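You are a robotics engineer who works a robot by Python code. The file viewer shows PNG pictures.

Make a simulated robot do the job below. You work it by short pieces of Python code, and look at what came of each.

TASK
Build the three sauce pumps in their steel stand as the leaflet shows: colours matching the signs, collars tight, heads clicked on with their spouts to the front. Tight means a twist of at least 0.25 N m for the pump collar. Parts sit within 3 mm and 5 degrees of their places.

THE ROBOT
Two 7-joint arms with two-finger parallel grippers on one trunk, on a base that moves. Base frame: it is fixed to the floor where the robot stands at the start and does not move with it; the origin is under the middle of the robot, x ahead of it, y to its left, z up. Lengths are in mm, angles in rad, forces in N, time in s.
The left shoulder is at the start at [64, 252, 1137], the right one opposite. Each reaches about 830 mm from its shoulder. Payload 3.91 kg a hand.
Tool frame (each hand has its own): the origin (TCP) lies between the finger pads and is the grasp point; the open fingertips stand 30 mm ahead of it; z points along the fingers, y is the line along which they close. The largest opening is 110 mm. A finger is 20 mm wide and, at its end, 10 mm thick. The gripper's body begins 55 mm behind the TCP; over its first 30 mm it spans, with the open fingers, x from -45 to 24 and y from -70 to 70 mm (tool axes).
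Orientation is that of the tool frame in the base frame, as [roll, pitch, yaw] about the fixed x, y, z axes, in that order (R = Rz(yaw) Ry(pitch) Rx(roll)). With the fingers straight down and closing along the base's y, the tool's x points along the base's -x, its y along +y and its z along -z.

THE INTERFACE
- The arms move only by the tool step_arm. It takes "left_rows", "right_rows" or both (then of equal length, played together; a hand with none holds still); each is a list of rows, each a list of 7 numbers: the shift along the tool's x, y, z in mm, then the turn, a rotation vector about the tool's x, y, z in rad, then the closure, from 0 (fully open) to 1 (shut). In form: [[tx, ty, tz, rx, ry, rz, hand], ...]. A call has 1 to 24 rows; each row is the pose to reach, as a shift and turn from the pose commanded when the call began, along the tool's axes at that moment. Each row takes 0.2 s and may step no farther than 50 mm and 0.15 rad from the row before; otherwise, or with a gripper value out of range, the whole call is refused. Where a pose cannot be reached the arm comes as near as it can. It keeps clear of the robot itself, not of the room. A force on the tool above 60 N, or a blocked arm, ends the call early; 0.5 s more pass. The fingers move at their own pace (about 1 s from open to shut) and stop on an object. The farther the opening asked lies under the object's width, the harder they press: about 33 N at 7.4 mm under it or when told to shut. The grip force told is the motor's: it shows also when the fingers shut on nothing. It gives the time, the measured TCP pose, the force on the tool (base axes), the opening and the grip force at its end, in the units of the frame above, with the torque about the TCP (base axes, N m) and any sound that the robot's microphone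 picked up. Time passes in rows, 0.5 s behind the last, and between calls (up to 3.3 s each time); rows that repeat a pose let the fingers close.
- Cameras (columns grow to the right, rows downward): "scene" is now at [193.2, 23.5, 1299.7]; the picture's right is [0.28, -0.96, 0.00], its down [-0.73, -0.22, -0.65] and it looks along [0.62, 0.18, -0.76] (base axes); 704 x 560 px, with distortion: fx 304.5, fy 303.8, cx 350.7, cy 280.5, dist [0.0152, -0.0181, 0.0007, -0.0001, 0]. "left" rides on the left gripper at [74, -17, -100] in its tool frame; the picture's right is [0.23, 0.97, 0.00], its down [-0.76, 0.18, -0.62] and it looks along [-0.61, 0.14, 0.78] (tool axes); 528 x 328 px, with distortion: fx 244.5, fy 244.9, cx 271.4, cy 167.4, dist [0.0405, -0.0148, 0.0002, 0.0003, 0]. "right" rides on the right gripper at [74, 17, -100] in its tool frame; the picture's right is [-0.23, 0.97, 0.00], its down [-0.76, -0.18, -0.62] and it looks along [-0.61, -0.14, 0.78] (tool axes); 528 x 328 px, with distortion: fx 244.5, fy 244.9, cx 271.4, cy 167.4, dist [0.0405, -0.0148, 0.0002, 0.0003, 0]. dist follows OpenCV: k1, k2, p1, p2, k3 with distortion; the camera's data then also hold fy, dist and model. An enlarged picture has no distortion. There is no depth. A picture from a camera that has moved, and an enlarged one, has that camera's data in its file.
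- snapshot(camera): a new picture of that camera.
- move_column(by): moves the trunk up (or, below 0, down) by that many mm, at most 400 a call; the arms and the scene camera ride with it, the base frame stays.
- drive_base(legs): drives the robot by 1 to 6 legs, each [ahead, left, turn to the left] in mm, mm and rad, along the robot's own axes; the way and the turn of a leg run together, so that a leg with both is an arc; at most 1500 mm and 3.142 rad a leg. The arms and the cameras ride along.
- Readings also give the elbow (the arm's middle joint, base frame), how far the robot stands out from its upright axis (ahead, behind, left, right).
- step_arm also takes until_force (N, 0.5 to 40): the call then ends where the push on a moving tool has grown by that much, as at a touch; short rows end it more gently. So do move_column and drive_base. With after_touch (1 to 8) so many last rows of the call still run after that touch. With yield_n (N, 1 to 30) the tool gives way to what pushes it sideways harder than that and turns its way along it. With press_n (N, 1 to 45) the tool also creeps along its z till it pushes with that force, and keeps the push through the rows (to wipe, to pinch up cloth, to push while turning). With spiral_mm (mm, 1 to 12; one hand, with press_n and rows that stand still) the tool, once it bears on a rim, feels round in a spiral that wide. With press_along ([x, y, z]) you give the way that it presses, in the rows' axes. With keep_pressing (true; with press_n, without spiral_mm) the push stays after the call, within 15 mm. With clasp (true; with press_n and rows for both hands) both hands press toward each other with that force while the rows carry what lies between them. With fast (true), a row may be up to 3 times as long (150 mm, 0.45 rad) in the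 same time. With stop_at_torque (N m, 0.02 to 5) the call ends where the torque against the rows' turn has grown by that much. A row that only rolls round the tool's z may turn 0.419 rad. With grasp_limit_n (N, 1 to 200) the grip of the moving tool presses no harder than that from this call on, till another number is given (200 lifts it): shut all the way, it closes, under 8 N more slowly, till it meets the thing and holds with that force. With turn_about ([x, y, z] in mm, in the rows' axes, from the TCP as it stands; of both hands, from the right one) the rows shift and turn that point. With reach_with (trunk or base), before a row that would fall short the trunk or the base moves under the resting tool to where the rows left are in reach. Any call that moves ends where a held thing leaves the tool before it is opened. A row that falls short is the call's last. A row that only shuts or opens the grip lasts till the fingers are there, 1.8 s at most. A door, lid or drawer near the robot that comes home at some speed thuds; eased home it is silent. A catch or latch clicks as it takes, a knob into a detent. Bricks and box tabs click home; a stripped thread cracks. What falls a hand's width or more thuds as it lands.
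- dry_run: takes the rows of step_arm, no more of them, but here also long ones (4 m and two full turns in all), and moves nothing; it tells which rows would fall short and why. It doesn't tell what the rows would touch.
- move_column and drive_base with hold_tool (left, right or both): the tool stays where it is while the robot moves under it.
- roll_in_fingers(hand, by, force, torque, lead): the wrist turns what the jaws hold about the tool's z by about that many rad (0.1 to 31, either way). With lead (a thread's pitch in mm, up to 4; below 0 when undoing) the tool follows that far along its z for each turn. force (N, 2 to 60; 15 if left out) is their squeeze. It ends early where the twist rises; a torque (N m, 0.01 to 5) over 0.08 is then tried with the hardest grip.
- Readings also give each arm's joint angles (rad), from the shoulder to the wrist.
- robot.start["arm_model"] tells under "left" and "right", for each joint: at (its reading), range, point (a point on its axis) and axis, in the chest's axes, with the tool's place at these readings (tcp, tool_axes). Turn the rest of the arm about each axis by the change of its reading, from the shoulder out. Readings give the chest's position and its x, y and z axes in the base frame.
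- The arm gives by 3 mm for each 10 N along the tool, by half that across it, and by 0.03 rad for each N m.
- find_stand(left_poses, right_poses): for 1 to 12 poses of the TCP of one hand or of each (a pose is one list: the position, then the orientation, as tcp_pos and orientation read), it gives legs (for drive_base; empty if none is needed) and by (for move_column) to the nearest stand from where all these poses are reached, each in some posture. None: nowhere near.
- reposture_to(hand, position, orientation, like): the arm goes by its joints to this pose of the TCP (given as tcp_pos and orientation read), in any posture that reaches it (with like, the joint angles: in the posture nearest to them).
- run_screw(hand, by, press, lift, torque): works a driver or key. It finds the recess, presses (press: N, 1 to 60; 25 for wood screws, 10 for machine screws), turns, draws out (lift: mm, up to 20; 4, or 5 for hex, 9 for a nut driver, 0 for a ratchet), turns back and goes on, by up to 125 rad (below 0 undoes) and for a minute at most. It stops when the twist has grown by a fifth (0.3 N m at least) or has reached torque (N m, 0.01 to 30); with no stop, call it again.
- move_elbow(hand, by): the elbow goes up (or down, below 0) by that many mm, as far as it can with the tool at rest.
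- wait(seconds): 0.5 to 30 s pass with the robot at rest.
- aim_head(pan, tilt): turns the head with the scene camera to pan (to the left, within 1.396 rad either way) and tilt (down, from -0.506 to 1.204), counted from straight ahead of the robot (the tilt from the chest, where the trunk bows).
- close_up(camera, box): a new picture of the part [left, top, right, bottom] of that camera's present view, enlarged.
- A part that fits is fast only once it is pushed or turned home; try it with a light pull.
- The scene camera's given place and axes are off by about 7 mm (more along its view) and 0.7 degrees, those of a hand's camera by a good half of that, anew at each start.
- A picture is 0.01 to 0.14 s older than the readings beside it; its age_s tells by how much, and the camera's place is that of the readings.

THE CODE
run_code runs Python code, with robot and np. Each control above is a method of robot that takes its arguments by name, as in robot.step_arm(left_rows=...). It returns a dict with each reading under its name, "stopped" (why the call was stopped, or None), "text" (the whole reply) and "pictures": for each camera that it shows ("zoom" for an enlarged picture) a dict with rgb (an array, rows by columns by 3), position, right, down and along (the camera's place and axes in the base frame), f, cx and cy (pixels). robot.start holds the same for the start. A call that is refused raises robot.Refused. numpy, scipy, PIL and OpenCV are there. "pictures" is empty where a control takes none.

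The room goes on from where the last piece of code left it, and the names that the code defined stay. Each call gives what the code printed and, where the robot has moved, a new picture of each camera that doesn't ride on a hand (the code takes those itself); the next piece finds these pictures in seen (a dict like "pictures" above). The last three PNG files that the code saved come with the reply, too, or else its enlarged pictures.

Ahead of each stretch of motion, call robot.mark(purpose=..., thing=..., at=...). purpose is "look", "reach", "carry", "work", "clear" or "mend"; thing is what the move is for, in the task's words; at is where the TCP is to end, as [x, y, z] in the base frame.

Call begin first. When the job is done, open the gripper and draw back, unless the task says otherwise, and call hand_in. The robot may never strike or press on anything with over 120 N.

Request:
begin()

```text
The code runs in /workdir/runs/start0.
time_s: 0.0
left_tcp_pos: [397.4, 170.3, 1157.5]
left_orientation: [-3.14, 0.0, -3.14]
left_force: [0.2, 0.1, 0.1]
left_ft_torque: [0.0, 0.0, 0.0]
left_finger_gap: 109.8
left_grasp_force: 0.0
left_joint angles: [2.417, 0.717, -1.342, 1.976, 2.042, -1.876, 1.367]
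left_elbow: [312.5, 448.4, 1242.8]
right_tcp_pos: [416.6, -117.0, 1157.1]
right_orientation: [-3.141, -0.004, 3.137]
right_force: [0.3, -0.4, 0.1]
right_ft_torque: [0.0, -0.04, -0.01]
right_finger_gap: 110.2
right_grasp_force: 0.1
right_joint angles: [2.231, 0.497, -1.14, 1.855, -1.23, 2.011, -1.667]
right_elbow: [360.3, -385.5, 1208.3]
trunk travel left (down, up): [-400.0, 114.0]
robot x, y, heading: [-0.1, 4.2, 0.002]
stands out: [466.0, 291.0, 518.0, 459.0]
chest position: [45.7, 0.7, 1146.1]
chest axes: [[0.8926, 0.0, -0.4508], [0.0, 1.0, 0.0], [0.4508, 0.0, 0.8926]]
head pan, tilt: [0.288, 0.869]
at 0 s; pictures: scene
```

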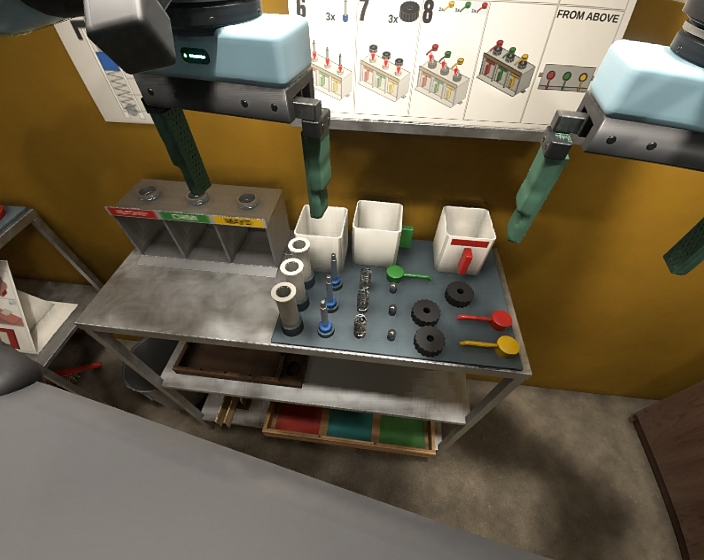

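```python
import json
print(robot.start.keys())
for k,v in robot.start.items():
    if k not in('pictures','text'): print(k, v)
p=robot.start['pictures']['scene']
print({k:v for k,v in p.items() if k!='rgb'})
from PIL import Image
import os
print(os.getcwd(), os.listdir('.'))
r=robot.snapshot(camera='left'); Image.fromarray(r['pictures']['left']['rgb']).save('l.png')
r=robot.snapshot(camera='right'); Image.fromarray(r['pictures']['right']['rgb']).save('r.png')
r=robot.close_up(camera='scene',box=[280,0,630,140]); Image.fromarray(r['pictures']['zoom']['rgb']).save('z.png')
print(r['pictures']['zoom']['rgb'].shape)
```

```text
dict_keys(['stopped', 'text', 'time_s', 'left_tcp_pos', 'left_orientation', 'left_force', 'left_ft_torque', 'left_finger_gap', 'left_grasp_force', 'left_joint angles', 'left_elbow', 'right_tcp_pos', 'right_orientation', 'right_force', 'right_ft_torque', 'right_finger_gap', 'right_grasp_force', 'right_joint angles', 'right_elbow', 'trunk travel left (down, up)', 'robot x, y, heading', 'stands out', 'chest position', 'chest axes', 'head pan, tilt', 'pictures', 'arm_model'])
stopped None
time_s 0.0
left_tcp_pos [397.4, 170.3, 1157.5]
left_orientation [-3.14, 0.0, -3.14]
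left_force [0.2, 0.1, 0.1]
left_ft_torque [0.0, 0.0, 0.0]
left_finger_gap 109.8
left_grasp_force 0.0
left_joint angles [2.417, 0.717, -1.342, 1.976, 2.042, -1.876, 1.367]
left_elbow [312.5, 448.4, 1242.8]
right_tcp_pos [416.6, -117.0, 1157.1]
right_orientation [-3.141, -0.004, 3.137]
right_force [0.3, -0.4, 0.1]
right_ft_torque [0.0, -0.04, -0.01]
right_finger_gap 110.2
right_grasp_force 0.1
right_joint angles [2.231, 0.497, -1.14, 1.855, -1.23, 2.011, -1.667]
right_elbow [360.3, -385.5, 1208.3]
trunk travel left (down, up) [-400.0, 114.0]
robot x, y, heading [-0.1, 4.2, 0.002]
stands out [466.0, 291.0, 518.0, 459.0]
chest position [45.7, 0.7, 1146.1]
chest axes [[0.8926, 0.0, -0.4508], [0.0, 1.0, 0.0], [0.4508, 0.0, 0.8926]]
head pan, tilt [0.288, 0.869]
arm_model {'left': {'at': [2.4178, 0.71698, -1.34286, 1.97536, 2.04151, -1.87553, 1.36747], 'range': [[-1.15192, 2.96706], [-0.40143, 2.56563], [-2.56563, 2.56563], [0.03491, 2.51327], [-2.86234, 2.86234], [-2.00713, 2.00713], [-3.00197, 3.00197]], 'point': [[20.0, 182.0, 0.0], [20.0, 252.0, 0.0], [69.8, 317.6, 56.4], [193.8, 448.6, 206.9], [214.2, 366.3, 264.9], [222.1, 171.3, 339.3], [246.9, 171.2, 290.2]], 'axis': [[0.0, -1.0, 0.0], [-0.7493, 0.0, 0.6622], [-0.4992, -0.6571, -0.5648], [0.8282, -0.1704, -0.5338], [-0.0375, 0.9337, -0.3562], [-0.8739, -0.2035, -0.4415], [-0.4511, 0.0009, 0.8925]], 'slides': [False, False, False, False, False, False, False], 'tcp': [307.8, 171.1, 169.7], 'tool_axes': [[-0.8925, -0.0016, -0.4511], [-0.001, 1.0, -0.0015], [0.4511, -0.0009, -0.8925]]}, 'right': {'at': [2.23105, 0.49794, -1.14005, 1.85616, -1.23116, 2.00992, -1.66609], 'range': [[-1.15192, 2.96706], [-0.40143, 2.56563], [-2.56563, 2.56563], [0.03491, 2.51327], [-2.86234, 2.86234], [-2.00713, 2.00713], [-3.00197, 3.00197]],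 'point': [[20.0, -182.0, 0.0], [20.0, -252.0, 0.0], [89.3, -299.7, 53.8], [253.5, -387.0, 197.2], [263.2, -305.5, 259.1], [239.8, -117.3, 346.8], [264.5, -117.3, 297.7]], 'axis': [[0.0, -1.0, 0.0], [0.6134, 0.0, -0.7898], [0.6939, -0.4775, 0.5389], [-0.7148, -0.3668, 0.5954], [-0.1122, 0.9005, 0.4201], [-0.889, 0.0979, -0.4473], [0.4495, 0.0006, -0.8933]], 'slides': [False, False, False, False, False, False, False], 'tcp': [325.2, -117.2, 177.1], 'tool_axes': [[-0.8933, 0.0028, -0.4495], [0.0022, 1.0, 0.0018], [0.4495, 0.0006, -0.8933]]}}
{'position': array([ 193.2,   23.5, 1299.7]), 'right': array([ 0.2841, -0.9588,  0.    ]), 'down': array([-0.7327, -0.2171, -0.645 ]), 'along': array([ 0.6184,  0.1833, -0.7642]), 'f': 304.5, 'cx': 350.7, 'cy': 280.5, 'fy': 303.8, 'dist': array([ 0.0152, -0.0181,  0.0007, -0.0001,  0.    ]), 'model': 'radial', 'age_s': 0.05}
/workdir/runs/start0 ['now.json', '.link', '.new', '.mark', '.shown', 'printed.txt', 'pics']
(563, 704, 3)
at 0 s; pictures: l.png, r.png, z.png
```

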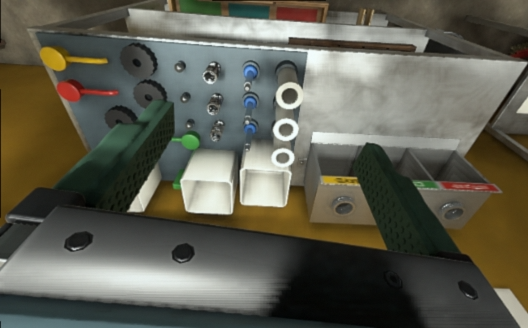

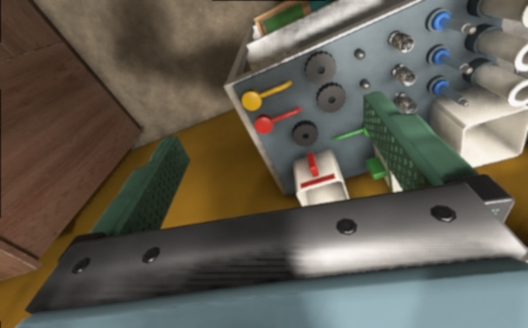

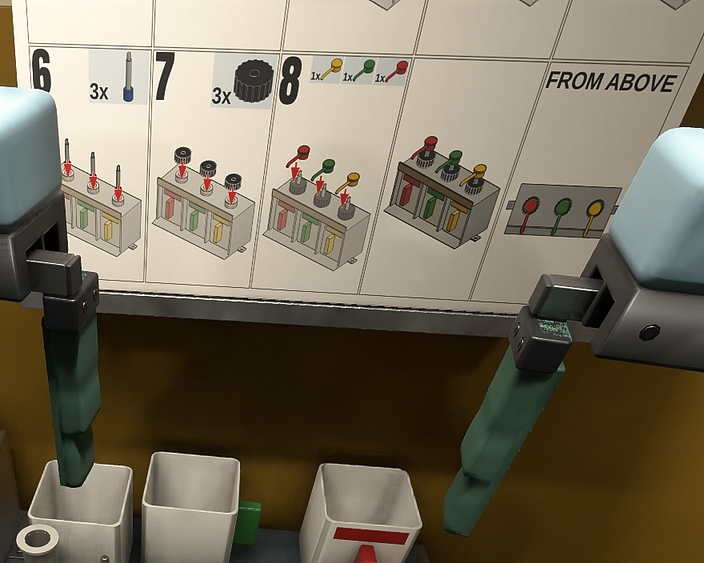

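```python
robot.mark(purpose='look',thing='leaflet',at=[397,170,1157])
r=robot.aim_head(pan=0.15,tilt=0.15)
print(r['text'])
```

```text
time_s: 1.5
left_tcp_pos: [397.4, 170.3, 1157.5]
left_orientation: [-3.14, 0.0, -3.14]
left_force: [0.5, -0.5, -0.3]
left_ft_torque: [0.0, -0.01, 0.0]
left_finger_gap: 109.8
left_grasp_force: 0.1
left_joint angles: [2.417, 0.717, -1.342, 1.976, 2.042, -1.876, 1.367]
left_elbow: [312.5, 448.4, 1242.8]
right_tcp_pos: [416.6, -117.0, 1157.1]
right_orientation: [-3.141, -0.004, 3.137]
right_force: [0.5, 0.1, 0.2]
right_ft_torque: [-0.01, 0.06, 0.03]
right_finger_gap: 110.2
right_grasp_force: 0.1
right_joint angles: [2.231, 0.497, -1.14, 1.855, -1.23, 2.011, -1.667]
right_elbow: [360.3, -385.5, 1208.3]
trunk travel left (down, up): [-400.0, 114.0]
robot x, y, heading: [-0.1, 4.2, 0.002]
stands out: [466.0, 291.0, 518.0, 459.0]
chest position: [45.7, 0.7, 1146.1]
chest axes: [[0.8926, 0.0, -0.4508], [0.0, 1.0, 0.0], [0.4508, 0.0, 0.8926]]
head pan, tilt: [0.148, 0.152]
at 1 s; pictures: scene
```

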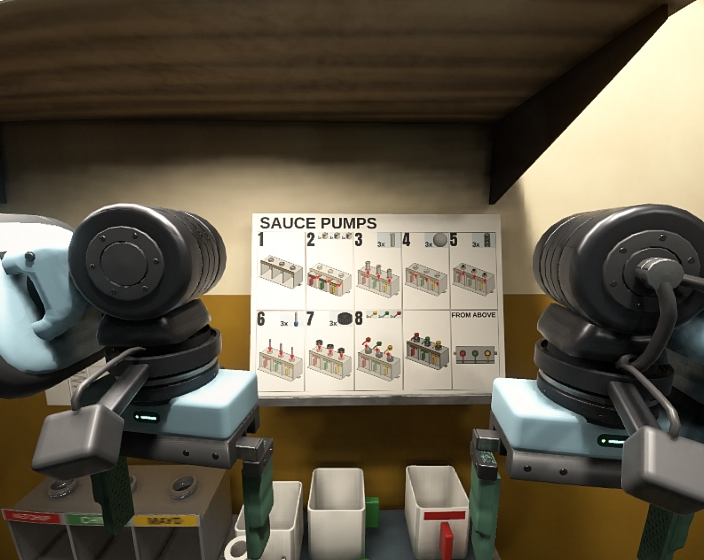

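```python
def zoom(box,name,cam='scene'):
    r=robot.close_up(camera=cam,box=list(box)); p=r['pictures']['zoom']; Image.fromarray(p['rgb']).save(name); return p
zoom([250,225,360,312],'a.png');zoom([350,225,460,312],'b.png');zoom([410,225,520,312],'c.png')
```

```text
at 1 s; pictures: a.png, b.png, c.png
```

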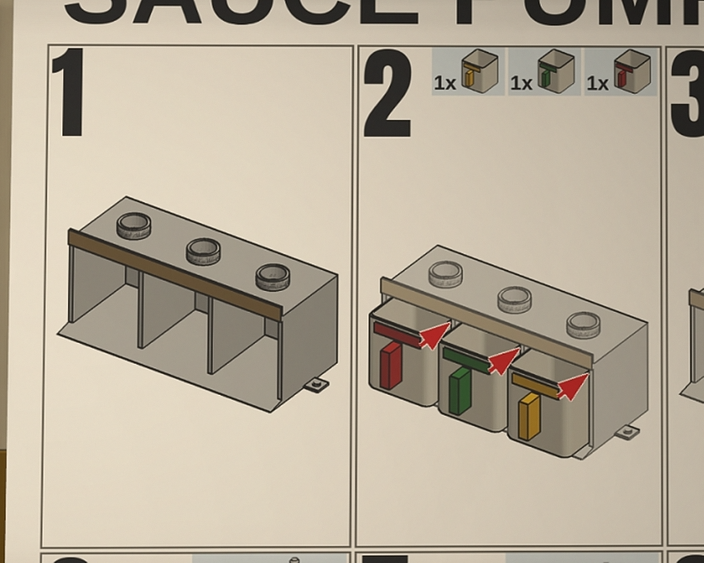

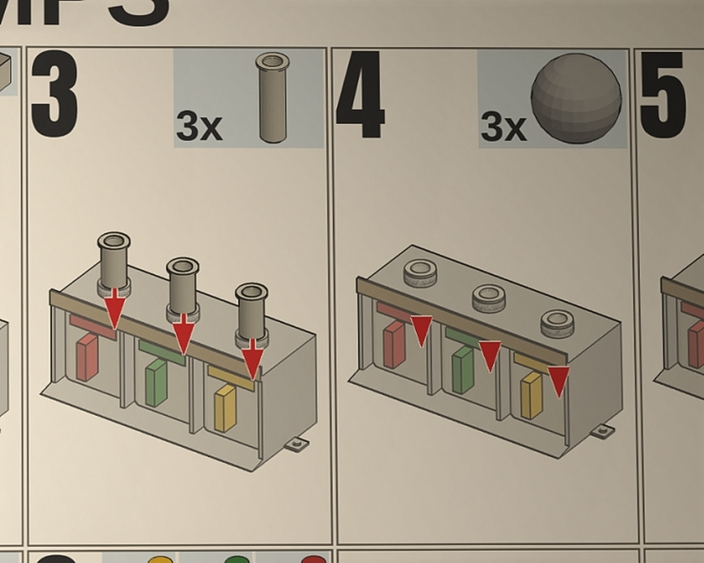

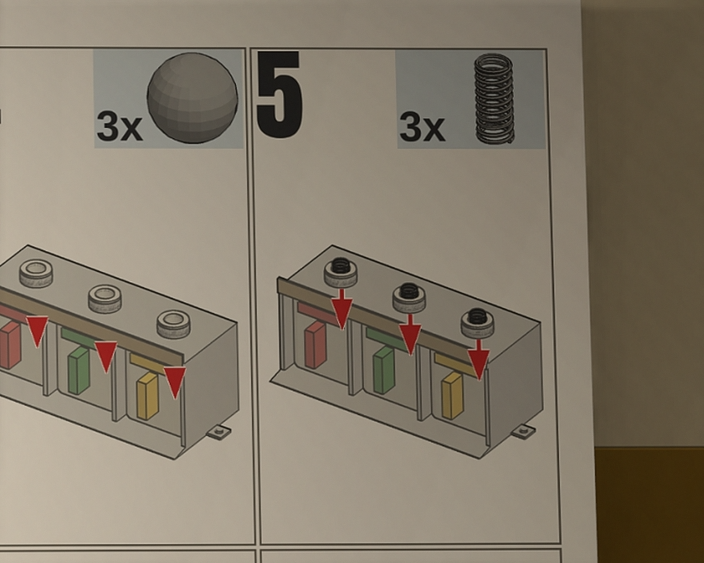

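```python
zoom([250,305,360,392],'a.png');zoom([345,305,455,392],'b.png');zoom([410,305,520,392],'c.png')
```

```text
at 1 s; pictures: a.png, b.png, c.png
```

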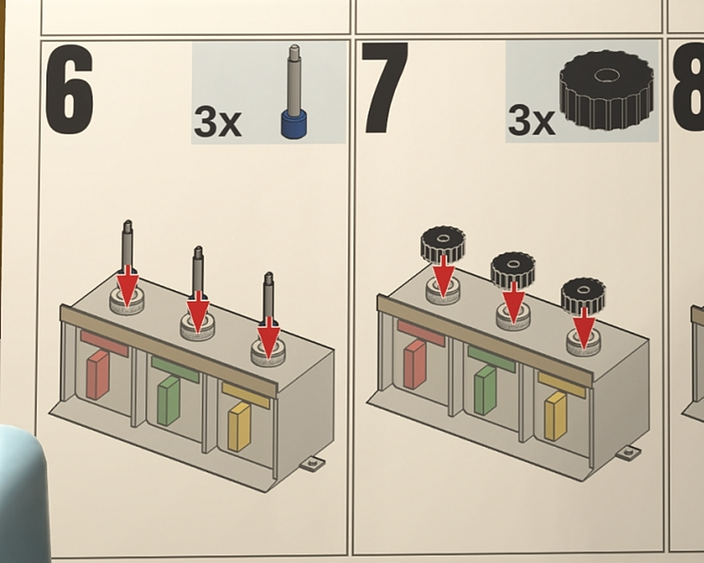

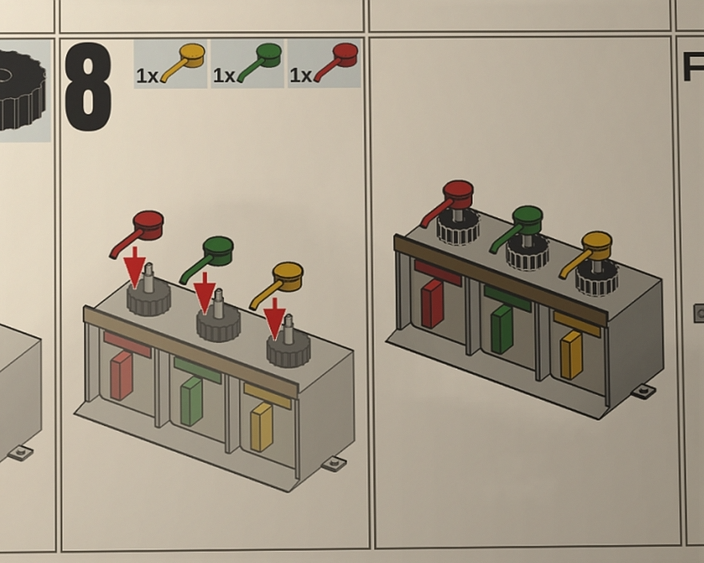

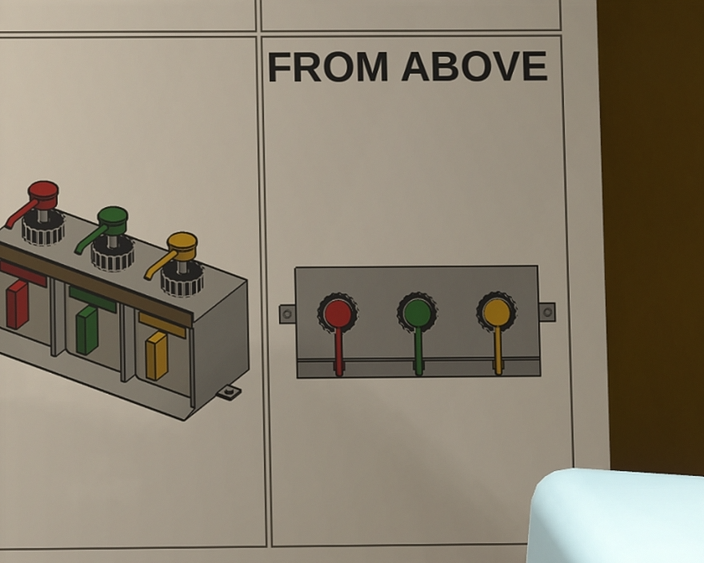

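```python
S1=robot.snapshot(camera='scene')['pictures']['scene']
Z1=zoom([0,430,240,560],'a.png');Z2=zoom([220,430,480,560],'b.png');zoom([20,330,140,426],'c.png')
print({k:v for k,v in Z1.items() if k!='rgb'}, Z1['rgb'].shape)
```

```text
{'position': array([ 213.9,   15. , 1368.4]), 'right': array([ 0.1486, -0.9889,  0.    ]), 'down': array([-0.1496, -0.0225, -0.9885]), 'along': array([ 0.9775,  0.1469, -0.1512]), 'f': 795.0, 'cx': 991.8, 'cy': -250.2, 'age_s': 0.03} (563, 704, 3)
at 1 s; pictures: a.png, b.png, c.png
```

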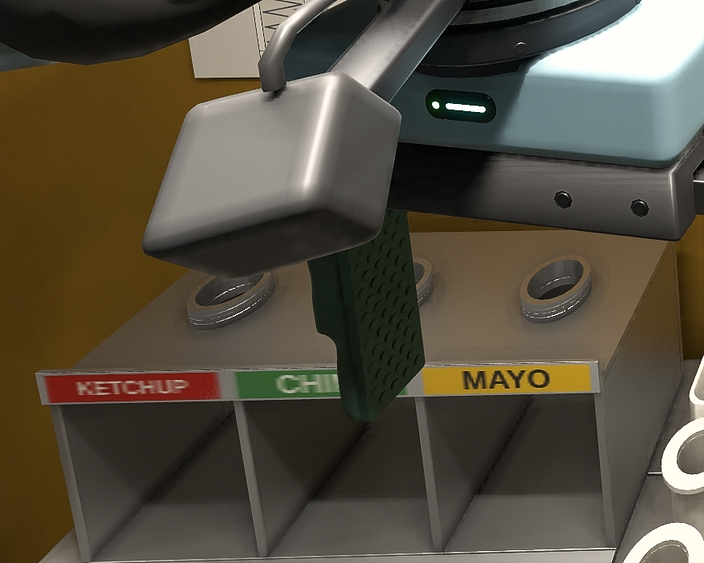

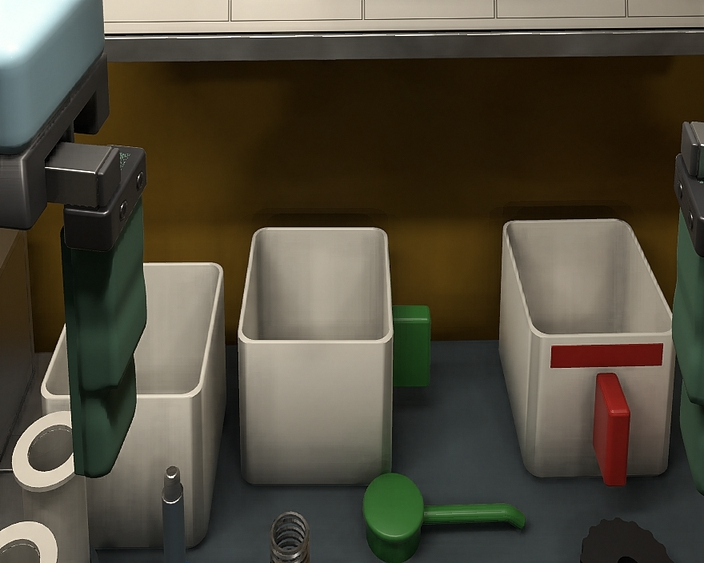

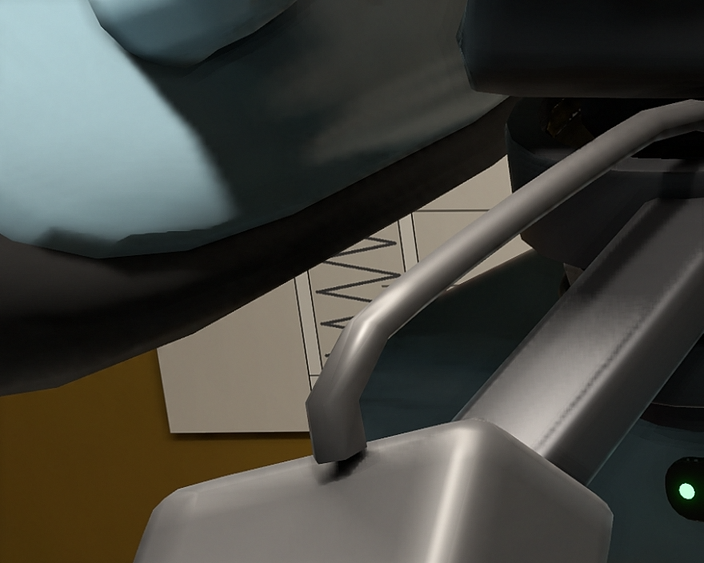

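```python
robot.mark(purpose='look',thing='parts on the table',at=[397,170,1157])
r=robot.aim_head(pan=0.25,tilt=0.87)
S2=r['pictures']['scene'] if 'scene' in r['pictures'] else robot.snapshot(camera='scene')['pictures']['scene']
print({k:v for k,v in S2.items() if k!='rgb'})
Z3=zoom([250,190,410,350],'a.png');Z4=zoom([370,190,540,380],'b.png');Z5=zoom([70,160,300,350],'c.png')
```

```text
{'position': array([ 194. ,   20.3, 1299.6]), 'right': array([ 0.2465, -0.9692,  0.    ]), 'down': array([-0.7412, -0.1885, -0.6443]), 'along': array([ 0.6244,  0.1588, -0.7648]), 'f': 304.5, 'cx': 350.7, 'cy': 280.5, 'fy': 303.8, 'dist': array([ 0.0152, -0.0181,  0.0007, -0.0001,  0.    ]), 'model': 'radial', 'age_s': 0.043}
at 3 s; pictures: scene, a.png, b.png, c.png
```

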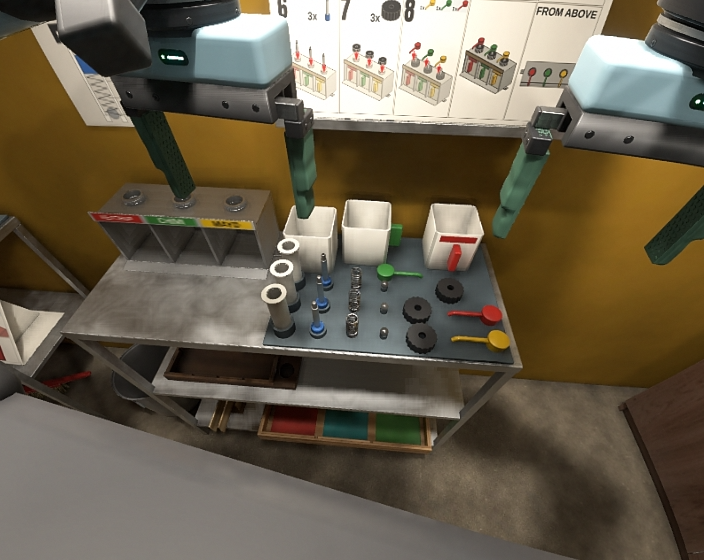

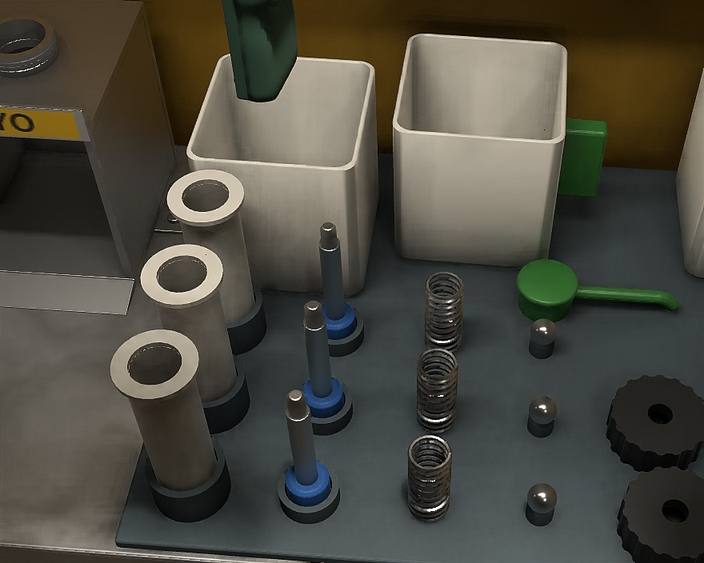

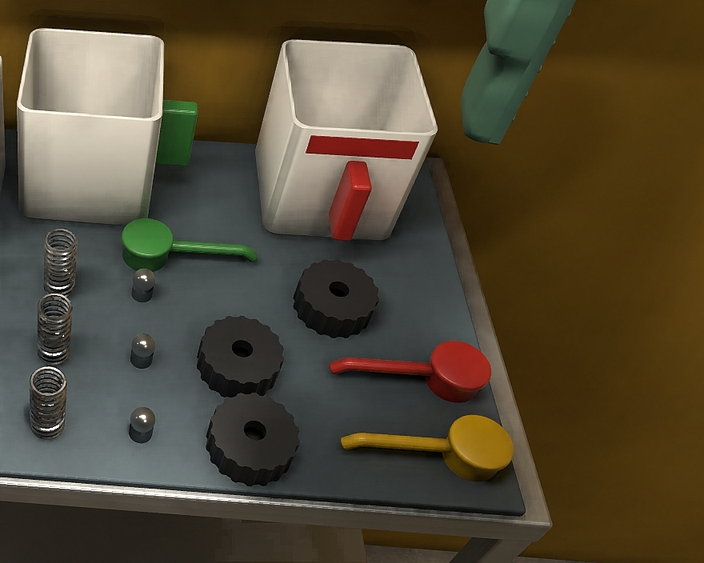

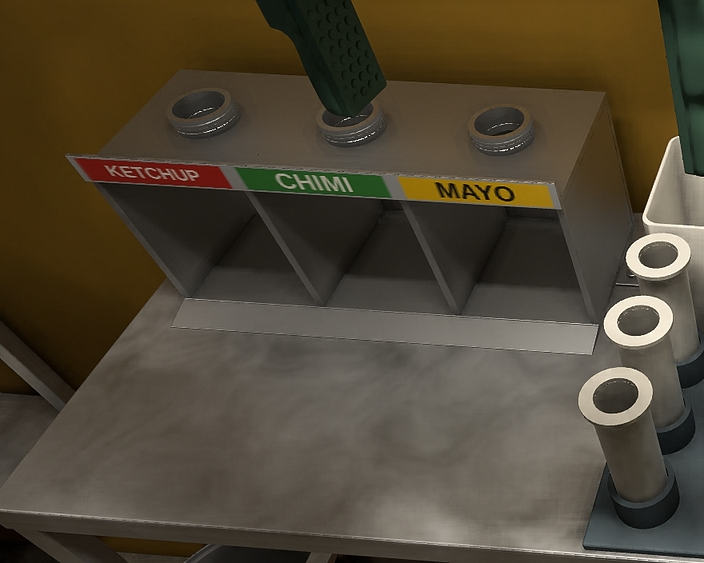

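```python
import cv2
from scipy.spatial.transform import Rotation as Rot
def ray(p,u,v):
    if 'dist' in p:
        K=np.array([[p['f'],0,p['cx']],[0,p.get('fy',p['f']),p['cy']],[0,0,1]])
        x,y=cv2.undistortPoints(np.array([[[u,v]]],float),K,np.array(p['dist'],float))[0,0]
    else:
        x=(u-p['cx'])/p['f'];y=(v-p['cy'])/p['f']
    d=x*np.array(p['right'])+y*np.array(p['down'])+np.array(p['along'])
    return np.array(p['position'],float),d/np.linalg.norm(d)
def onz(p,u,v,z):
    o,d=ray(p,u,v);return o+d*(z-o[2])/d[2]
def onx(p,u,v,x):
    o,d=ray(p,u,v);return o+d*(x-o[0])/d[0]
def tri(*obs):
    A=np.zeros((3,3));b=np.zeros(3);R=[]
    for p,u,v in obs:
        o,d=ray(p,u,v);M=np.eye(3)-np.outer(d,d);A+=M;b+=M@o;R.append((M,o))
    X=np.linalg.solve(A,b)
    return X.round(1),[round(float(np.linalg.norm(M@(X-o))),1) for M,o in R]
def proj(p,X):
    X=np.atleast_2d(np.array(X,float))-np.array(p['position'])
    c=np.stack([X@np.array(p['right']),X@np.array(p['down']),X@np.array(p['along'])],1)
    if 'dist' in p:
        K=np.array([[p['f'],0,p['cx']],[0,p.get('fy',p['f']),p['cy']],[0,0,1]])
        return cv2.projectPoints(c,np.zeros(3),np.zeros(3),K,np.array(p['dist'],float))[0][:,0]
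    return np.stack([p['cx']+p['f']*c[:,0]/c[:,2],p['cy']+p['f']*c[:,1]/c[:,2]],1)
ZL1=zoom([170,40,330,220],'a.png','left');ZL2=zoom([290,110,510,240],'b.png','left');ZR1=zoom([220,30,430,210],'c.png','right')
print(ZL1['rgb'].shape,ZL1['position'],ZR1['position'])
```

```text
(328, 528, 3) [ 323.9  153.  1257.5] [ 342.5 -101.1 1258.2]
at 3 s; pictures: a.png, b.png, c.png
```

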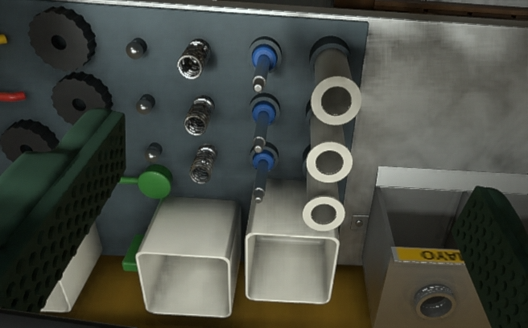

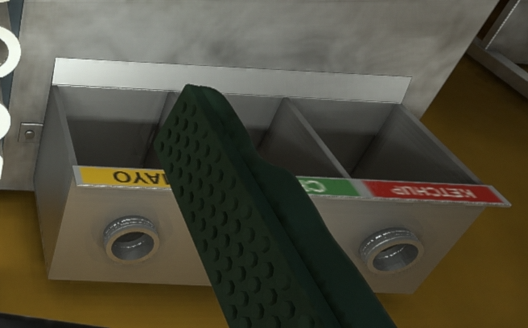

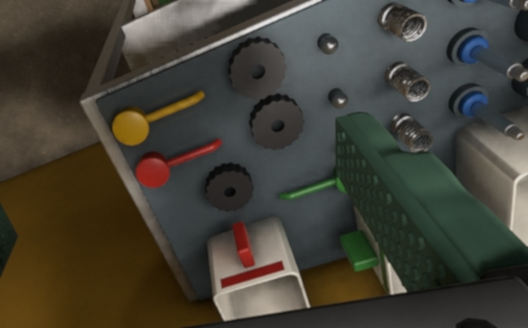

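```python
print('cyl',tri((Z3,155,364),(ZL1,336,101)),tri((Z3,182,274),(ZL1,330,162)),tri((Z3,205,196),(ZL1,323,213)))
print('pist',tri((Z3,295,396),(ZL1,259,88)),tri((Z3,313,307),(ZL1,258,146)),tri((Z3,328,228),(ZL1,259,195)))
print('ball',tri((Z3,541,497),(ZL1,137,49),(ZR1,329,44)),tri((Z3,542,410),(ZL1,145,104),(ZR1,338,98)),tri((Z3,542,333),(ZL1,154,153)))
print('collar',tri((Z4,255,430),(ZL1,58,43),(ZR1,258,72)),tri((Z4,242,348),(ZL1,79,104),(ZR1,278,126)),tri((Z4,339,289),(ZR1,230,191)))
print('heads',tri((Z4,480,441),(ZR1,130,127)),tri((Z4,460,366),(ZR1,152,171)),tri((Z4,147,240),(ZL1,154,183)))
print('necks',tri((Z5,203,103),(ZL2,392,254)),tri((Z5,502,122),(ZL2,131,243)))
print('ramp',tri((Z5,172,327),(ZL2,411,77)),tri((Z5,592,354),(ZL2,55,58)),tri((Z5,187,299),(ZL2,402,103)),tri((Z5,598,325),(ZL2,52,85)))
print('sign',tri((Z5,67,156),(ZL2,510,206)),tri((Z5,556,183),(ZL2,73,186)))
print('top back',tri((Z5,180,70),(ZL2,413,293)),tri((Z5,606,92),(ZL2,48,279)))
print('jarY',tri((Z3,190,160),(ZL1,337,236)),tri((Z3,358,168),(ZL1,247,232)),tri((Z3,374,63),(ZL1,247,299)))
print('jarG',tri((Z3,395,130),(ZL1,230,258)),tri((Z3,565,140),(ZL1,138,251)),tri((Z3,565,43),(ZL1,147,313)),tri((Z3,410,35),(ZL1,233,316)))
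print('mat corner',tri((Z3,117,543),(ZL1,367,20)))
print('table corner',tri((Z4,551,524),(ZR1,83,98)))
```

```text
cyl (array([453.8, 211.1, 914.5]), [2.0, 2.0]) (array([507.5, 220.5, 915.5]), [1.6, 1.6]) (array([557.5, 227.5, 920.5]), [2.0, 2.0])
pist (array([464.5, 149.7, 896.5]), [1.8, 1.8]) (array([514.5, 157.3, 901. ]), [1.4, 1.4]) (array([564.4, 166.1, 904.1]), [0.2, 0.2])
ball (array([491. ,  26.7, 803.5]), [6.6, 1.6, 5.6]) (array([546.2,  35.5, 803.6]), [7.3, 2.0, 6.1]) (array([589.4,  50.2, 824.7]), [1.4, 1.4])
collar (array([498. , -42.9, 811.5]), [6.6, 3.1, 5.0]) (array([557.6, -28.4, 810.9]), [6.6, 2.7, 4.9]) (array([637.8, -89. , 791.4]), [5.1, 5.1])
heads (array([ 530.4, -180.6,  796.9]), [6.4, 6.4]) (array([ 590.5, -172.4,  790.8]), [6.1, 6.1]) (array([623.2,  53.1, 830.2]), [2.5, 2.5])
necks (array([582.2, 548.3, 957.4]), [1.8, 1.8]) (array([625. , 360.5, 947. ]), [1.1, 1.1])
ramp (array([510.7, 618.8, 796.5]), [2.8, 2.8]) (array([560.5, 298.5, 803.4]), [2.6, 2.6]) (array([536.1, 626. , 799.4]), [1.8, 1.8]) (array([584.3, 303.5, 808.1]), [2.7, 2.7])
sign (array([539.2, 636.2, 929.5]), [2.1, 2.1]) (array([580.6, 299.6, 944.4]), [2.7, 2.7])
top back (array([647.9, 639.7, 927.4]), [2.3, 2.3]) (array([695.6, 320.7, 932. ]), [1.8, 1.8])
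jarY (array([585.2, 248.5, 916. ]), [1.3, 1.3]) (array([605.7, 161.7, 910.8]), [0.3, 0.3]) (array([692.3, 176.5, 916.3]), [2.0, 2.0])
jarG (array([642.1, 150.4, 911.1]), [1.4, 1.4]) (array([655.2,  57.4, 911.4]), [0.3, 0.3]) (array([737.3,  70.8, 918.6]), [2.5, 2.5]) (array([731. , 165.3, 910.8]), [1.4, 1.4])
mat corner (array([412.6, 235.5, 809.2]), [2.1, 2.1])
table corner (array([ 491.9, -223.2,  784.2]), [5.1, 5.1])
at 3 s; pictures: none, as the robot has not moved
```

```python
print('table front',onz(S2,63,333,800),onz(S2,521,366,800),'back',onz(Z3,640,168,803),onz(Z4,440,158,800))
print('leaflet', tri((S1,499,393),(S2,577,119)), 'ledge',tri((S1,400,404),(S2,420,131)))
for z in (150,250,350): print(z,onz(S2,260,436,z),onz(S2,432,453,z))
th=np.radians(8.8)
def down(yaw=0,tilt=0):
    # tool z down, tilted forward (toward +u) by tilt; yaw about base z
    R0=np.array([[-1,0,0],[0,1,0],[0,0,-1.]])
    return Rot.from_euler('z',yaw).as_matrix()@Rot.from_euler('y',-tilt).as_matrix()@R0
def eul(R): return Rot.from_matrix(R).as_euler('xyz').round(4).tolist()
poses=[[582,548,1100]+eul(down(th)),[582,548,970]+eul(down(th)),[625,360,1100]+eul(down(th)),[455,211,940]+eul(down(th)),[490,26,840]+eul(down(th)),
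[525,-175,835]+eul(down(th-np.pi/2)),[585,-165,835]+eul(down(th-np.pi/2)),[623,53,840]+eul(down(th+np.pi/2)),[640,-80,870]+eul(down(th,0.5)),[700,45,870]+eul(down(th+np.pi/2,0.4)),[705,221,880]+eul(down(th+np.pi,0.0)),[530,540,870]+eul(down(th,0.5))]
r=robot.find_stand(left_poses=poses);print(r['text'])
for p in poses: print(p[:3],robot.find_stand(left_poses=[p])['text'])
```

```text
table front [344.3429889  615.16978445 800.        ] [ 486.84670671 -209.19267847  800.        ] back [767.18895581  13.03360599 803.        ] [ 793.65713694 -157.44790127  800.        ]
leaflet (array([ 622. , -134.5, 1152.9]), [9.2, 9.2]) ledge (array([ 629.6,   19.3, 1118.4]), [15.0, 15.0])
150 [376.48647357 388.66440854 150.        ] [ 469.88536037 -189.00764085  150.        ]
250 [360.6125632  356.62157551 250.        ] [ 445.88698177 -170.80064356  250.        ]
350 [344.73865284 324.57874248 350.        ] [ 421.88860317 -152.59364627  350.        ]
legs: [[75.0, -75.0, 0.0], [0.0, 0.0, -0.262]]
by: 0.0
[582, 548, 1100] legs: [[75.0, 75.0, 0.0]]
by: 0.0
[582, 548, 970] legs: [[75.0, 75.0, 0.0]]
by: 0.0
[625, 360, 1100] legs: [[75.0, 75.0, 0.0]]
by: 0.0
[455, 211, 940] legs: []
by: 0.0
[490, 26, 840] legs: []
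by: 0.0
[525, -175, 835] legs: [[75.0, -150.0, 0.0]]
by: 0.0
[585, -165, 835] legs: [[75.0, -75.0, 0.0], [0.0, 0.0, -0.262]]
by: 0.0
[623, 53, 840] legs: [[75.0, -75.0, 0.0]]
by: 0.0
[640, -80, 870] legs: [[75.0, -75.0, 0.0]]
by: 0.0
[700, 45, 870] legs: [[150.0, -150.0, 0.0]]
by: -100.0
[705, 221, 880] legs: [[75.0, 0.0, 0.0], [0.0, 0.0, -0.262]]
by: 0.0
[530, 540, 870] legs: []
by: 0.0
at 3 s; pictures: scene
```

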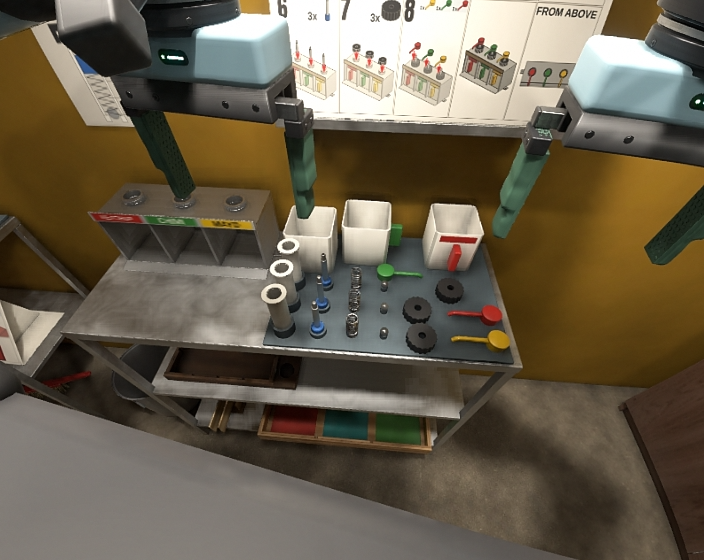

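```python
Z6=zoom([395,185,510,280],'a.png');Z7=zoom([180,190,300,286],'b.png');Z8=zoom([290,185,410,281],'c.png')
```

```text
at 3 s; pictures: a.png, b.png, c.png
```

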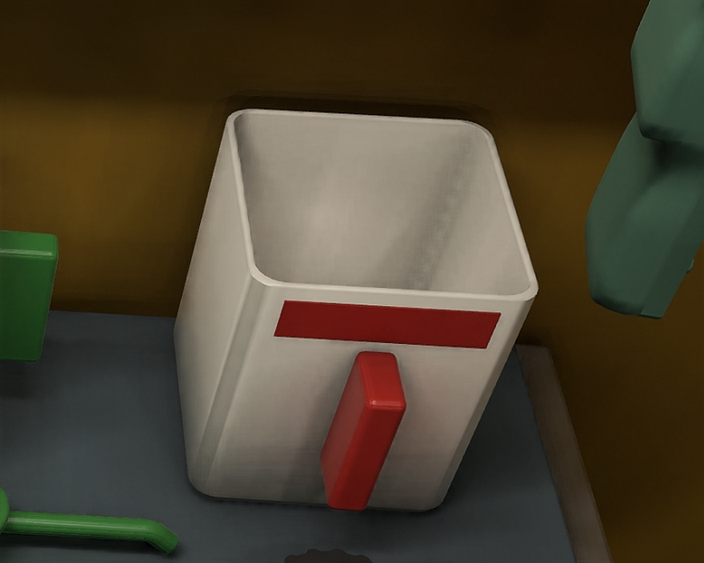

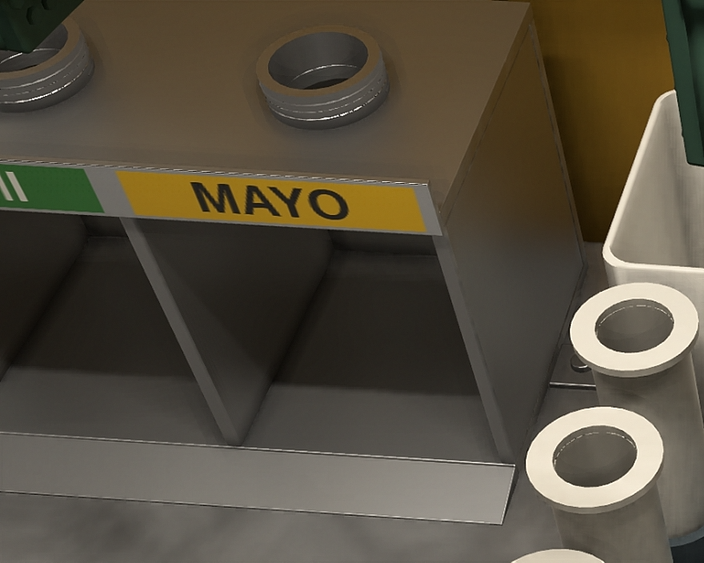

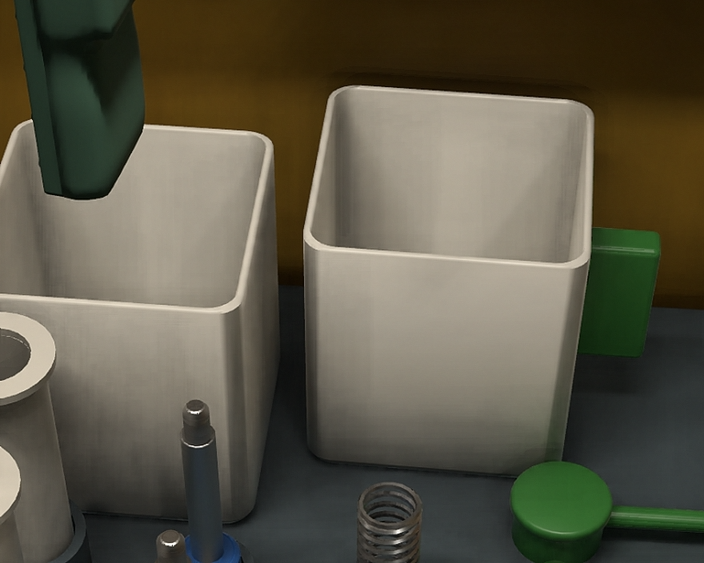

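```python
from scipy.spatial.transform import Slerp
from scipy.interpolate import PchipInterpolator, CubicSpline
ST=dict(robot.start)
def upd(r):
    for k,v in r.items():
        if k not in('pictures',): ST[k]=v
    return r
upd(robot.snapshot(camera='left'))
def pose(h='left'):
    return np.array(ST[h+'_tcp_pos'],float),Rot.from_euler('xyz',ST[h+'_orientation']).as_matrix()
def clo(gap): return float(np.clip(1-gap/110,0,1))
GRIP={'left':0.0,'right':0.0}
def torows(P,Rs,G,h='left',ref=None):
    p0,R0=ref if ref is not None else pose(h)
    return [list(map(float,R0.T@(np.array(p)-p0)))+list(map(float,Rot.from_matrix(R0.T@R).as_rotvec()))+[float(g)] for p,R,g in zip(P,Rs,G)]
def brief(r,h='left'):
    print('t',r.get('time_s'),'stop',r.get('stopped'),'pos',r.get(h+'_tcp_pos'),'ori',r.get(h+'_orientation'),'F',r.get(h+'_force'),'T',r.get(h+'_ft_torque'),'gap',r.get(h+'_finger_gap'),'gf',r.get(h+'_grasp_force'))
    print('   q',r.get(h+'_joint angles'),'elbow',r.get(h+'_elbow'))
    known=('time_s','left_','right_','trunk','robot x','stands out','chest','head pan')
    ex=[l for l in r['text'].split('\n') if l.strip() and not l.startswith(known)]
    if ex: print('   >>',' | '.join(ex))
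# own kinematics
def fk(q,h='left'):
    m=robot.start['arm_model'][h];T=np.eye(4);pts=[]
    for i in range(7):
        a=np.array(m['axis'][i],float);a/=np.linalg.norm(a);p=np.array(m['point'][i],float)
        pts.append((T@np.r_[p,1])[:3])
        R=Rot.from_rotvec(a*(q[i]-m['at'][i])).as_matrix();M=np.eye(4);M[:3,:3]=R;M[:3,3]=p-R@p;T=T@M
    return (T@np.r_[m['tcp'],1])[:3],T[:3,:3]@np.array(m['tool_axes']).T,np.array(pts)
C=np.array(ST['chest axes']).T;c0=np.array(ST['chest position'])
p,R,pts=fk(ST['left_joint angles']);print(C@p+c0,(C@R).round(3),(pts@C.T+c0).round())
print(robot.snapshot(camera='left').keys())
def dry(P,Rs,h='left',shift=(0,0,0)):
    rows=torows([np.array(p)-np.array(shift) for p in P],Rs,[0]*len(P),h)
    return robot.dry_run(**{h+'_rows':rows})
th=np.radians(9.3)
r=dry([[600,0,1000],[640,-80,870]],[down(th,0.3),down(th,0.4)],shift=(80,-50,0));print(r['text']);print(r.keys())
```

```text
[ 396.68345018  171.78972144 1158.7096833 ] [[-1.    -0.    -0.   ]
 [-0.     1.    -0.001]
 [ 0.    -0.001 -1.   ]] [[  64.  183. 1137.]
 [  64.  253. 1137.]
 [ 133.  318. 1165.]
 [ 312.  449. 1243.]
 [ 356.  367. 1286.]
 [ 397.  172. 1349.]
 [ 397.  172. 1294.]]
dict_keys(['stopped', 'text', 'taken', 'pictures'])
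every row is in reach
dict_keys(['stopped', 'text', 'every row is in reach', 'pictures'])
at 3 s; pictures: scene
```

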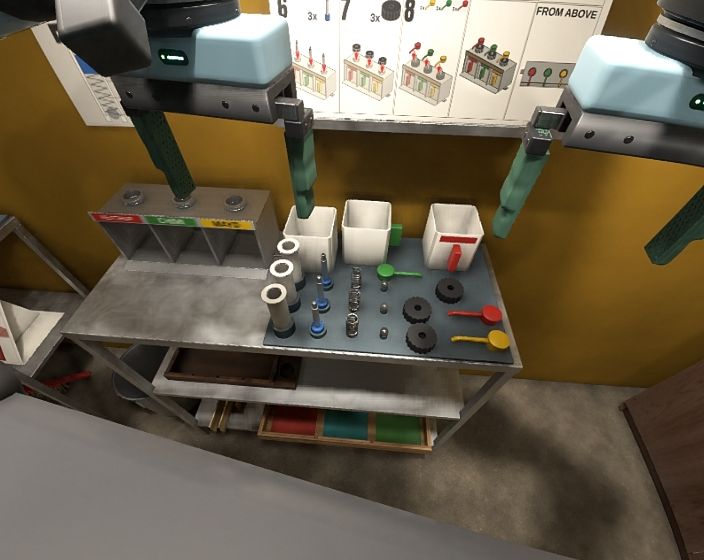

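```python
from scipy.optimize import least_squares
def ik(p,R,q0=None,h='left',base=(0,0,0),chest=None,n=6):
    C=np.array(ST['chest axes']).T;c0=np.array(ST['chest position'],float)
    B=Rot.from_euler('z',base[2]).as_matrix();C=B@C;c0=B@c0+np.array([base[0],base[1],0])
    pc=C.T@(np.array(p)-c0);Rc=C.T@R
    rg=np.array(robot.start['arm_model'][h]['range']);mid=rg.mean(1);hw=(rg[:,1]-rg[:,0])/2
    def f(q):
        a,b,_=fk(q,h);return np.r_[a-pc,200*Rot.from_matrix(b@Rc.T).as_rotvec(),0.3*((q-mid)/hw)**5]
    best=None;rs=np.random.RandomState(0)
    for k in range(n):
        s=np.array(q0 if q0 is not None else ST[h+'_joint angles'],float)
        if k: s=s+rs.randn(7)*0.5; s[6]=rs.uniform(-2.5,2.5)
        s=np.clip(s,rg[:,0]+.01,rg[:,1]-.01)
        o=least_squares(f,s,bounds=(rg[:,0],rg[:,1]),max_nfev=40)
        if best is None or o.cost<best.cost: best=o
    q=best.x;pts=fk(q,h)[2]@C.T+c0
    return q.round(2),round(float(np.linalg.norm(f(q)[:6])),1),pts[3].round()
T={'neckR_hi':([582,548,1085],down(th)),'neckR':([582,548,965],down(th)),'neckY_hi':([625,360,1085],down(th)),'cyl':([455,211,940],down(th)),'ball':([590,45,840],down(th)),
'collar3':([630,-85,835],down(th)),'headY':([525,-175,835],down(th-np.pi/2)),'headR':([585,-165,835],down(th-np.pi/2)),'headG':([623,53,840],down(th+np.pi/2)),
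'jarR':([650,-80,870],down(th,0.35)),'jarG':([700,45,875],down(th+np.pi/2,0.15)),'jarY':([705,221,880],down(th+np.pi,0.0)),'bay':([530,540,870],down(th,0.35))}
for b in [(80,-50,0),(100,-20,0),(60,-40,0)]:
    print(b)
    for k,(p,R) in T.items(): print('  ',k,*ik(p,R,base=b,n=2))
```

```text
(80, -50, 0)
   neckR_hi [ 2.49  1.17 -1.8   1.12  1.64 -1.82  0.09] 0.0 [ 287.  498. 1199.]
   neckR [ 2.17  1.25 -1.69  1.22  1.61 -1.58  0.13] 0.0 [ 276.  509. 1150.]
   neckY_hi [ 2.38  0.98 -1.67  1.42  1.73 -1.78  0.61] 0.0 [ 342.  462. 1205.]
   cyl [ 2.09  1.11 -1.66  2.32  1.56 -1.53  1.37] 0.0 [ 318.  487. 1144.]
   ball [ 1.91  0.43 -1.72  1.62  1.45 -1.38  1.37] 0.0 [ 455.  315. 1093.]
   collar3 [ 1.85  0.01 -1.64  1.11  1.43 -1.43  1.28] 0.0 [ 470.  175. 1073.]
   headY [ 1.85 -0.15 -1.7   1.29  1.42 -1.43  0.05] 0.0 [ 462.  123. 1074.]
   headR [ 1.84 -0.18 -1.65  1.04  1.42 -1.44 -0.17] 0.0 [ 458.  113. 1070.]
   headG [ 1.7   0.4  -1.4   1.48  1.26 -1.58  2.78] 0.0 [ 445.  305. 1037.]
   jarR [ 1.92  0.06 -1.69  1.35  1.13 -1.4   1.52] 0.0 [ 475.  194. 1096.]
   jarG [ 1.91  0.14 -1.58  0.96  1.4  -1.6   2.56] 0.0 [ 475.  220. 1095.]
   jarY [ 1.98  0.59 -1.68  1.18  1.58 -1.42 -2.39] 0.0 [ 435.  364. 1116.]
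   bay [ 1.49  1.58 -1.29  1.7   1.42 -0.97  0.34] 0.0 [ 168.  536. 1131.]
(100, -20, 0)
   neckR_hi [ 2.51  1.25 -1.78  1.32  1.65 -1.84  0.23] 0.0 [ 285.  539. 1191.]
   neckR [ 2.16  1.32 -1.67  1.42  1.6  -1.59  0.26] 0.0 [ 273.  548. 1147.]
   neckY_hi [ 2.44  1.   -1.73  1.56  1.79 -1.75  0.73] 0.0 [ 355.  496. 1213.]
   cyl [ 2.13  1.03 -1.7   2.39  1.57 -1.5   1.51] 0.0 [ 359.  504. 1151.]
   ball [ 1.91  0.38 -1.72  1.65  1.43 -1.38  1.46] 0.0 [ 481.  327. 1091.]
   collar3 [ 1.85 -0.05 -1.65  1.11  1.43 -1.43  1.35] 0.0 [ 488.  185. 1072.]
   headY [ 1.79 -0.23 -1.63  1.24  1.34 -1.49  0.08] 0.0 [ 470.  127. 1056.]
   headR [ 1.82 -0.26 -1.63  1.    1.39 -1.45 -0.13] 0.0 [ 469.  118. 1066.]
   headG [ 1.63  0.34 -1.32  1.52  1.18 -1.65  2.85] 0.0 [ 463.  317. 1016.]
   jarR [ 1.9  -0.01 -1.66  1.34  1.1  -1.44  1.57] 0.0 [ 493.  201. 1088.]
   jarG [ 1.92  0.12 -1.61  1.03  1.43 -1.6   2.65] 0.0 [ 495.  241. 1097.]
   jarY [ 2.02  0.59 -1.75  1.3   1.6  -1.38 -2.27] 0.0 [ 456.  394. 1126.]
   bay [ 1.65  1.64 -1.47  1.85  1.35 -0.97  0.46] 0.0 [ 172.  567. 1137.]
(60, -40, 0)
   neckR_hi [ 2.47  1.11 -1.81  1.05  1.66 -1.8   0.09] 0.0 [ 286.  497. 1204.]
   neckR [ 2.17  1.18 -1.71  1.16  1.62 -1.57  0.14] 0.0 [ 276.  510. 1153.]
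   neckY_hi [ 2.38  0.91 -1.69  1.33  1.74 -1.77  0.59] 0.0 [ 339.  457. 1210.]
   cyl [ 2.14  1.04 -1.72  2.25  1.58 -1.49  1.36] 0.0 [ 316.  486. 1153.]
   ball [ 1.88  0.38 -1.66  1.51  1.43 -1.41  1.31] 0.0 [ 439.  309. 1083.]
   collar3 [ 1.85 -0.07 -1.63  0.94  1.44 -1.42  1.19] 0.0 [ 447.  159. 1073.]
   headY [ 1.83 -0.2  -1.66  1.15  1.4  -1.45 -0.04] 0.0 [ 436.  117. 1068.]
   headR [ 1.82 -0.26 -1.62  0.86  1.41 -1.44 -0.27] 0.0 [ 430.   98. 1069.]
   headG [ 1.75  0.34 -1.45  1.36  1.3  -1.53  2.74] 0.0 [ 435.  297. 1049.]
   jarR [ 1.91  0.01 -1.66  1.22  1.13 -1.38  1.44] 0.0 [ 453.  185. 1092.]
   jarG [ 1.91  0.04 -1.57  0.75  1.39 -1.59  2.45] 0.0 [ 455.  195. 1095.]
   jarY [ 1.97  0.51 -1.67  1.04  1.59 -1.43 -2.45] 0.0 [ 428.  349. 1113.]
   bay [ 1.62  1.52 -1.4   1.67  1.4  -1.    0.36] 0.0 [ 167.  544. 1124.]
at 3 s; pictures: none, as the robot has not moved
```

```python
def plan(wps,h='left',vmax=46,wmax=0.135,start=None,g0=None,ease=True):
    """wps: list of (pos,R or None,closure or None). smooth path, returns P,Rs,G"""
    p0,R0=start if start is not None else pose(h)
    P=[np.array(p0,float)];Rs=[R0];G=[GRIP[h] if g0 is None else g0]
    for w in wps:
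        P.append(np.array(w[0],float));Rs.append(Rs[-1] if len(w)<2 or w[1] is None else w[1]);G.append(G[-1] if len(w)<3 or w[2] is None else w[2])
    P=np.array(P)
    d=[max(np.linalg.norm(P[i+1]-P[i])/vmax,Rot.from_matrix(Rs[i].T@Rs[i+1]).magnitude()/wmax,1e-3) for i in range(len(P)-1)]
    t=np.r_[0,np.cumsum(d)]
    fp=PchipInterpolator(t,P) if len(P)>2 else (lambda x: P[0]+np.outer(x/t[-1],P[1]-P[0]))
    sl=Slerp(t,Rot.from_matrix(np.array(Rs)))
    tt=np.linspace(0,t[-1],1500);pp=fp(tt);rr=sl(tt)
    ds=np.maximum(np.linalg.norm(np.diff(pp,axis=0),axis=1)/vmax,(rr[:-1].inv()*rr[1:]).magnitude()/wmax)+1e-9
    s=np.r_[0,np.cumsum(ds)];L=s[-1]
    n=int(np.ceil(L+(1.1 if ease and L>0.6 else 0)));n=max(n,1)
    w=np.ones(n)
    if ease and n>=3: w[0]=0.55;w[-1]=0.35
    sk=np.cumsum(w)/w.sum()*L
    tk=np.clip(np.interp(sk,s,tt),0,t[-1])
    return fp(tk),sl(tk).as_matrix(),np.interp(tk,t,G)
LOG=[]
def play(P,Rs,G,h='left',quiet=False,ref=None,**kw):
    i=0;r=None
    n=len(P);k=int(np.ceil(n/24));m=int(np.ceil(n/k))
    while i<n:
        rows=torows(P[i:i+m],Rs[i:i+m],G[i:i+m],h,ref=ref if i==0 else None)
        r=upd(robot.step_arm(**{h+'_rows':rows},**kw));GRIP[h]=float(G[min(i+m,n)-1]);i+=m
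        LOG.append(r)
        if r['stopped']: break
    if not quiet or r['stopped']: brief(r,h)
    return r
def check(P,Rs,G,h='left'):
    idx=np.unique(np.linspace(0,len(P)-1,min(24,len(P))).round().astype(int))
    return robot.dry_run(**{h+'_rows':torows(P[idx],Rs[idx],G[idx],h)})['text']
def go(wps,h='left',vmax=46,wmax=0.135,quiet=False,**kw):
    P,Rs,G=plan(wps,h,vmax,wmax)
    c=check(P,Rs,G,h)
    if 'every row is in reach' not in c: raise RuntimeError(c)
    return play(P,Rs,G,h,quiet=quiet,**kw)
robot.mark(purpose='clear',thing='idle right hand out of the work area',at=[290,-430,990])
r=go([([360,-300,1090],down(-0.15,-0.05)),([290,-430,990],down(-0.3,-0.22))],h='right')
print(r['stands out'],list(r['pictures'].keys()))
R2=robot.snapshot(camera='right')['pictures']['right'];Image.fromarray(R2['rgb']).resize((1056,656)).save('a.png')
```

```text
t 5.4 stop None pos [289.3, -431.8, 989.9] ori [3.137, -0.217, 2.851] F [0.1, -0.6, -1.0] T [0.01, 0.02, 0.03] gap 110.2 gf 0.1
   q [2.147, 1.679, -1.539, 2.257, -1.318, 1.819, -2.234] elbow [59.3, -583.4, 1138.2]
   >> right joints allow a turn about the tool's z of: [5.236, -0.698]
[442.0, 291.0, 518.0, 653.0] []
at 5 s; pictures: scene, a.png
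```

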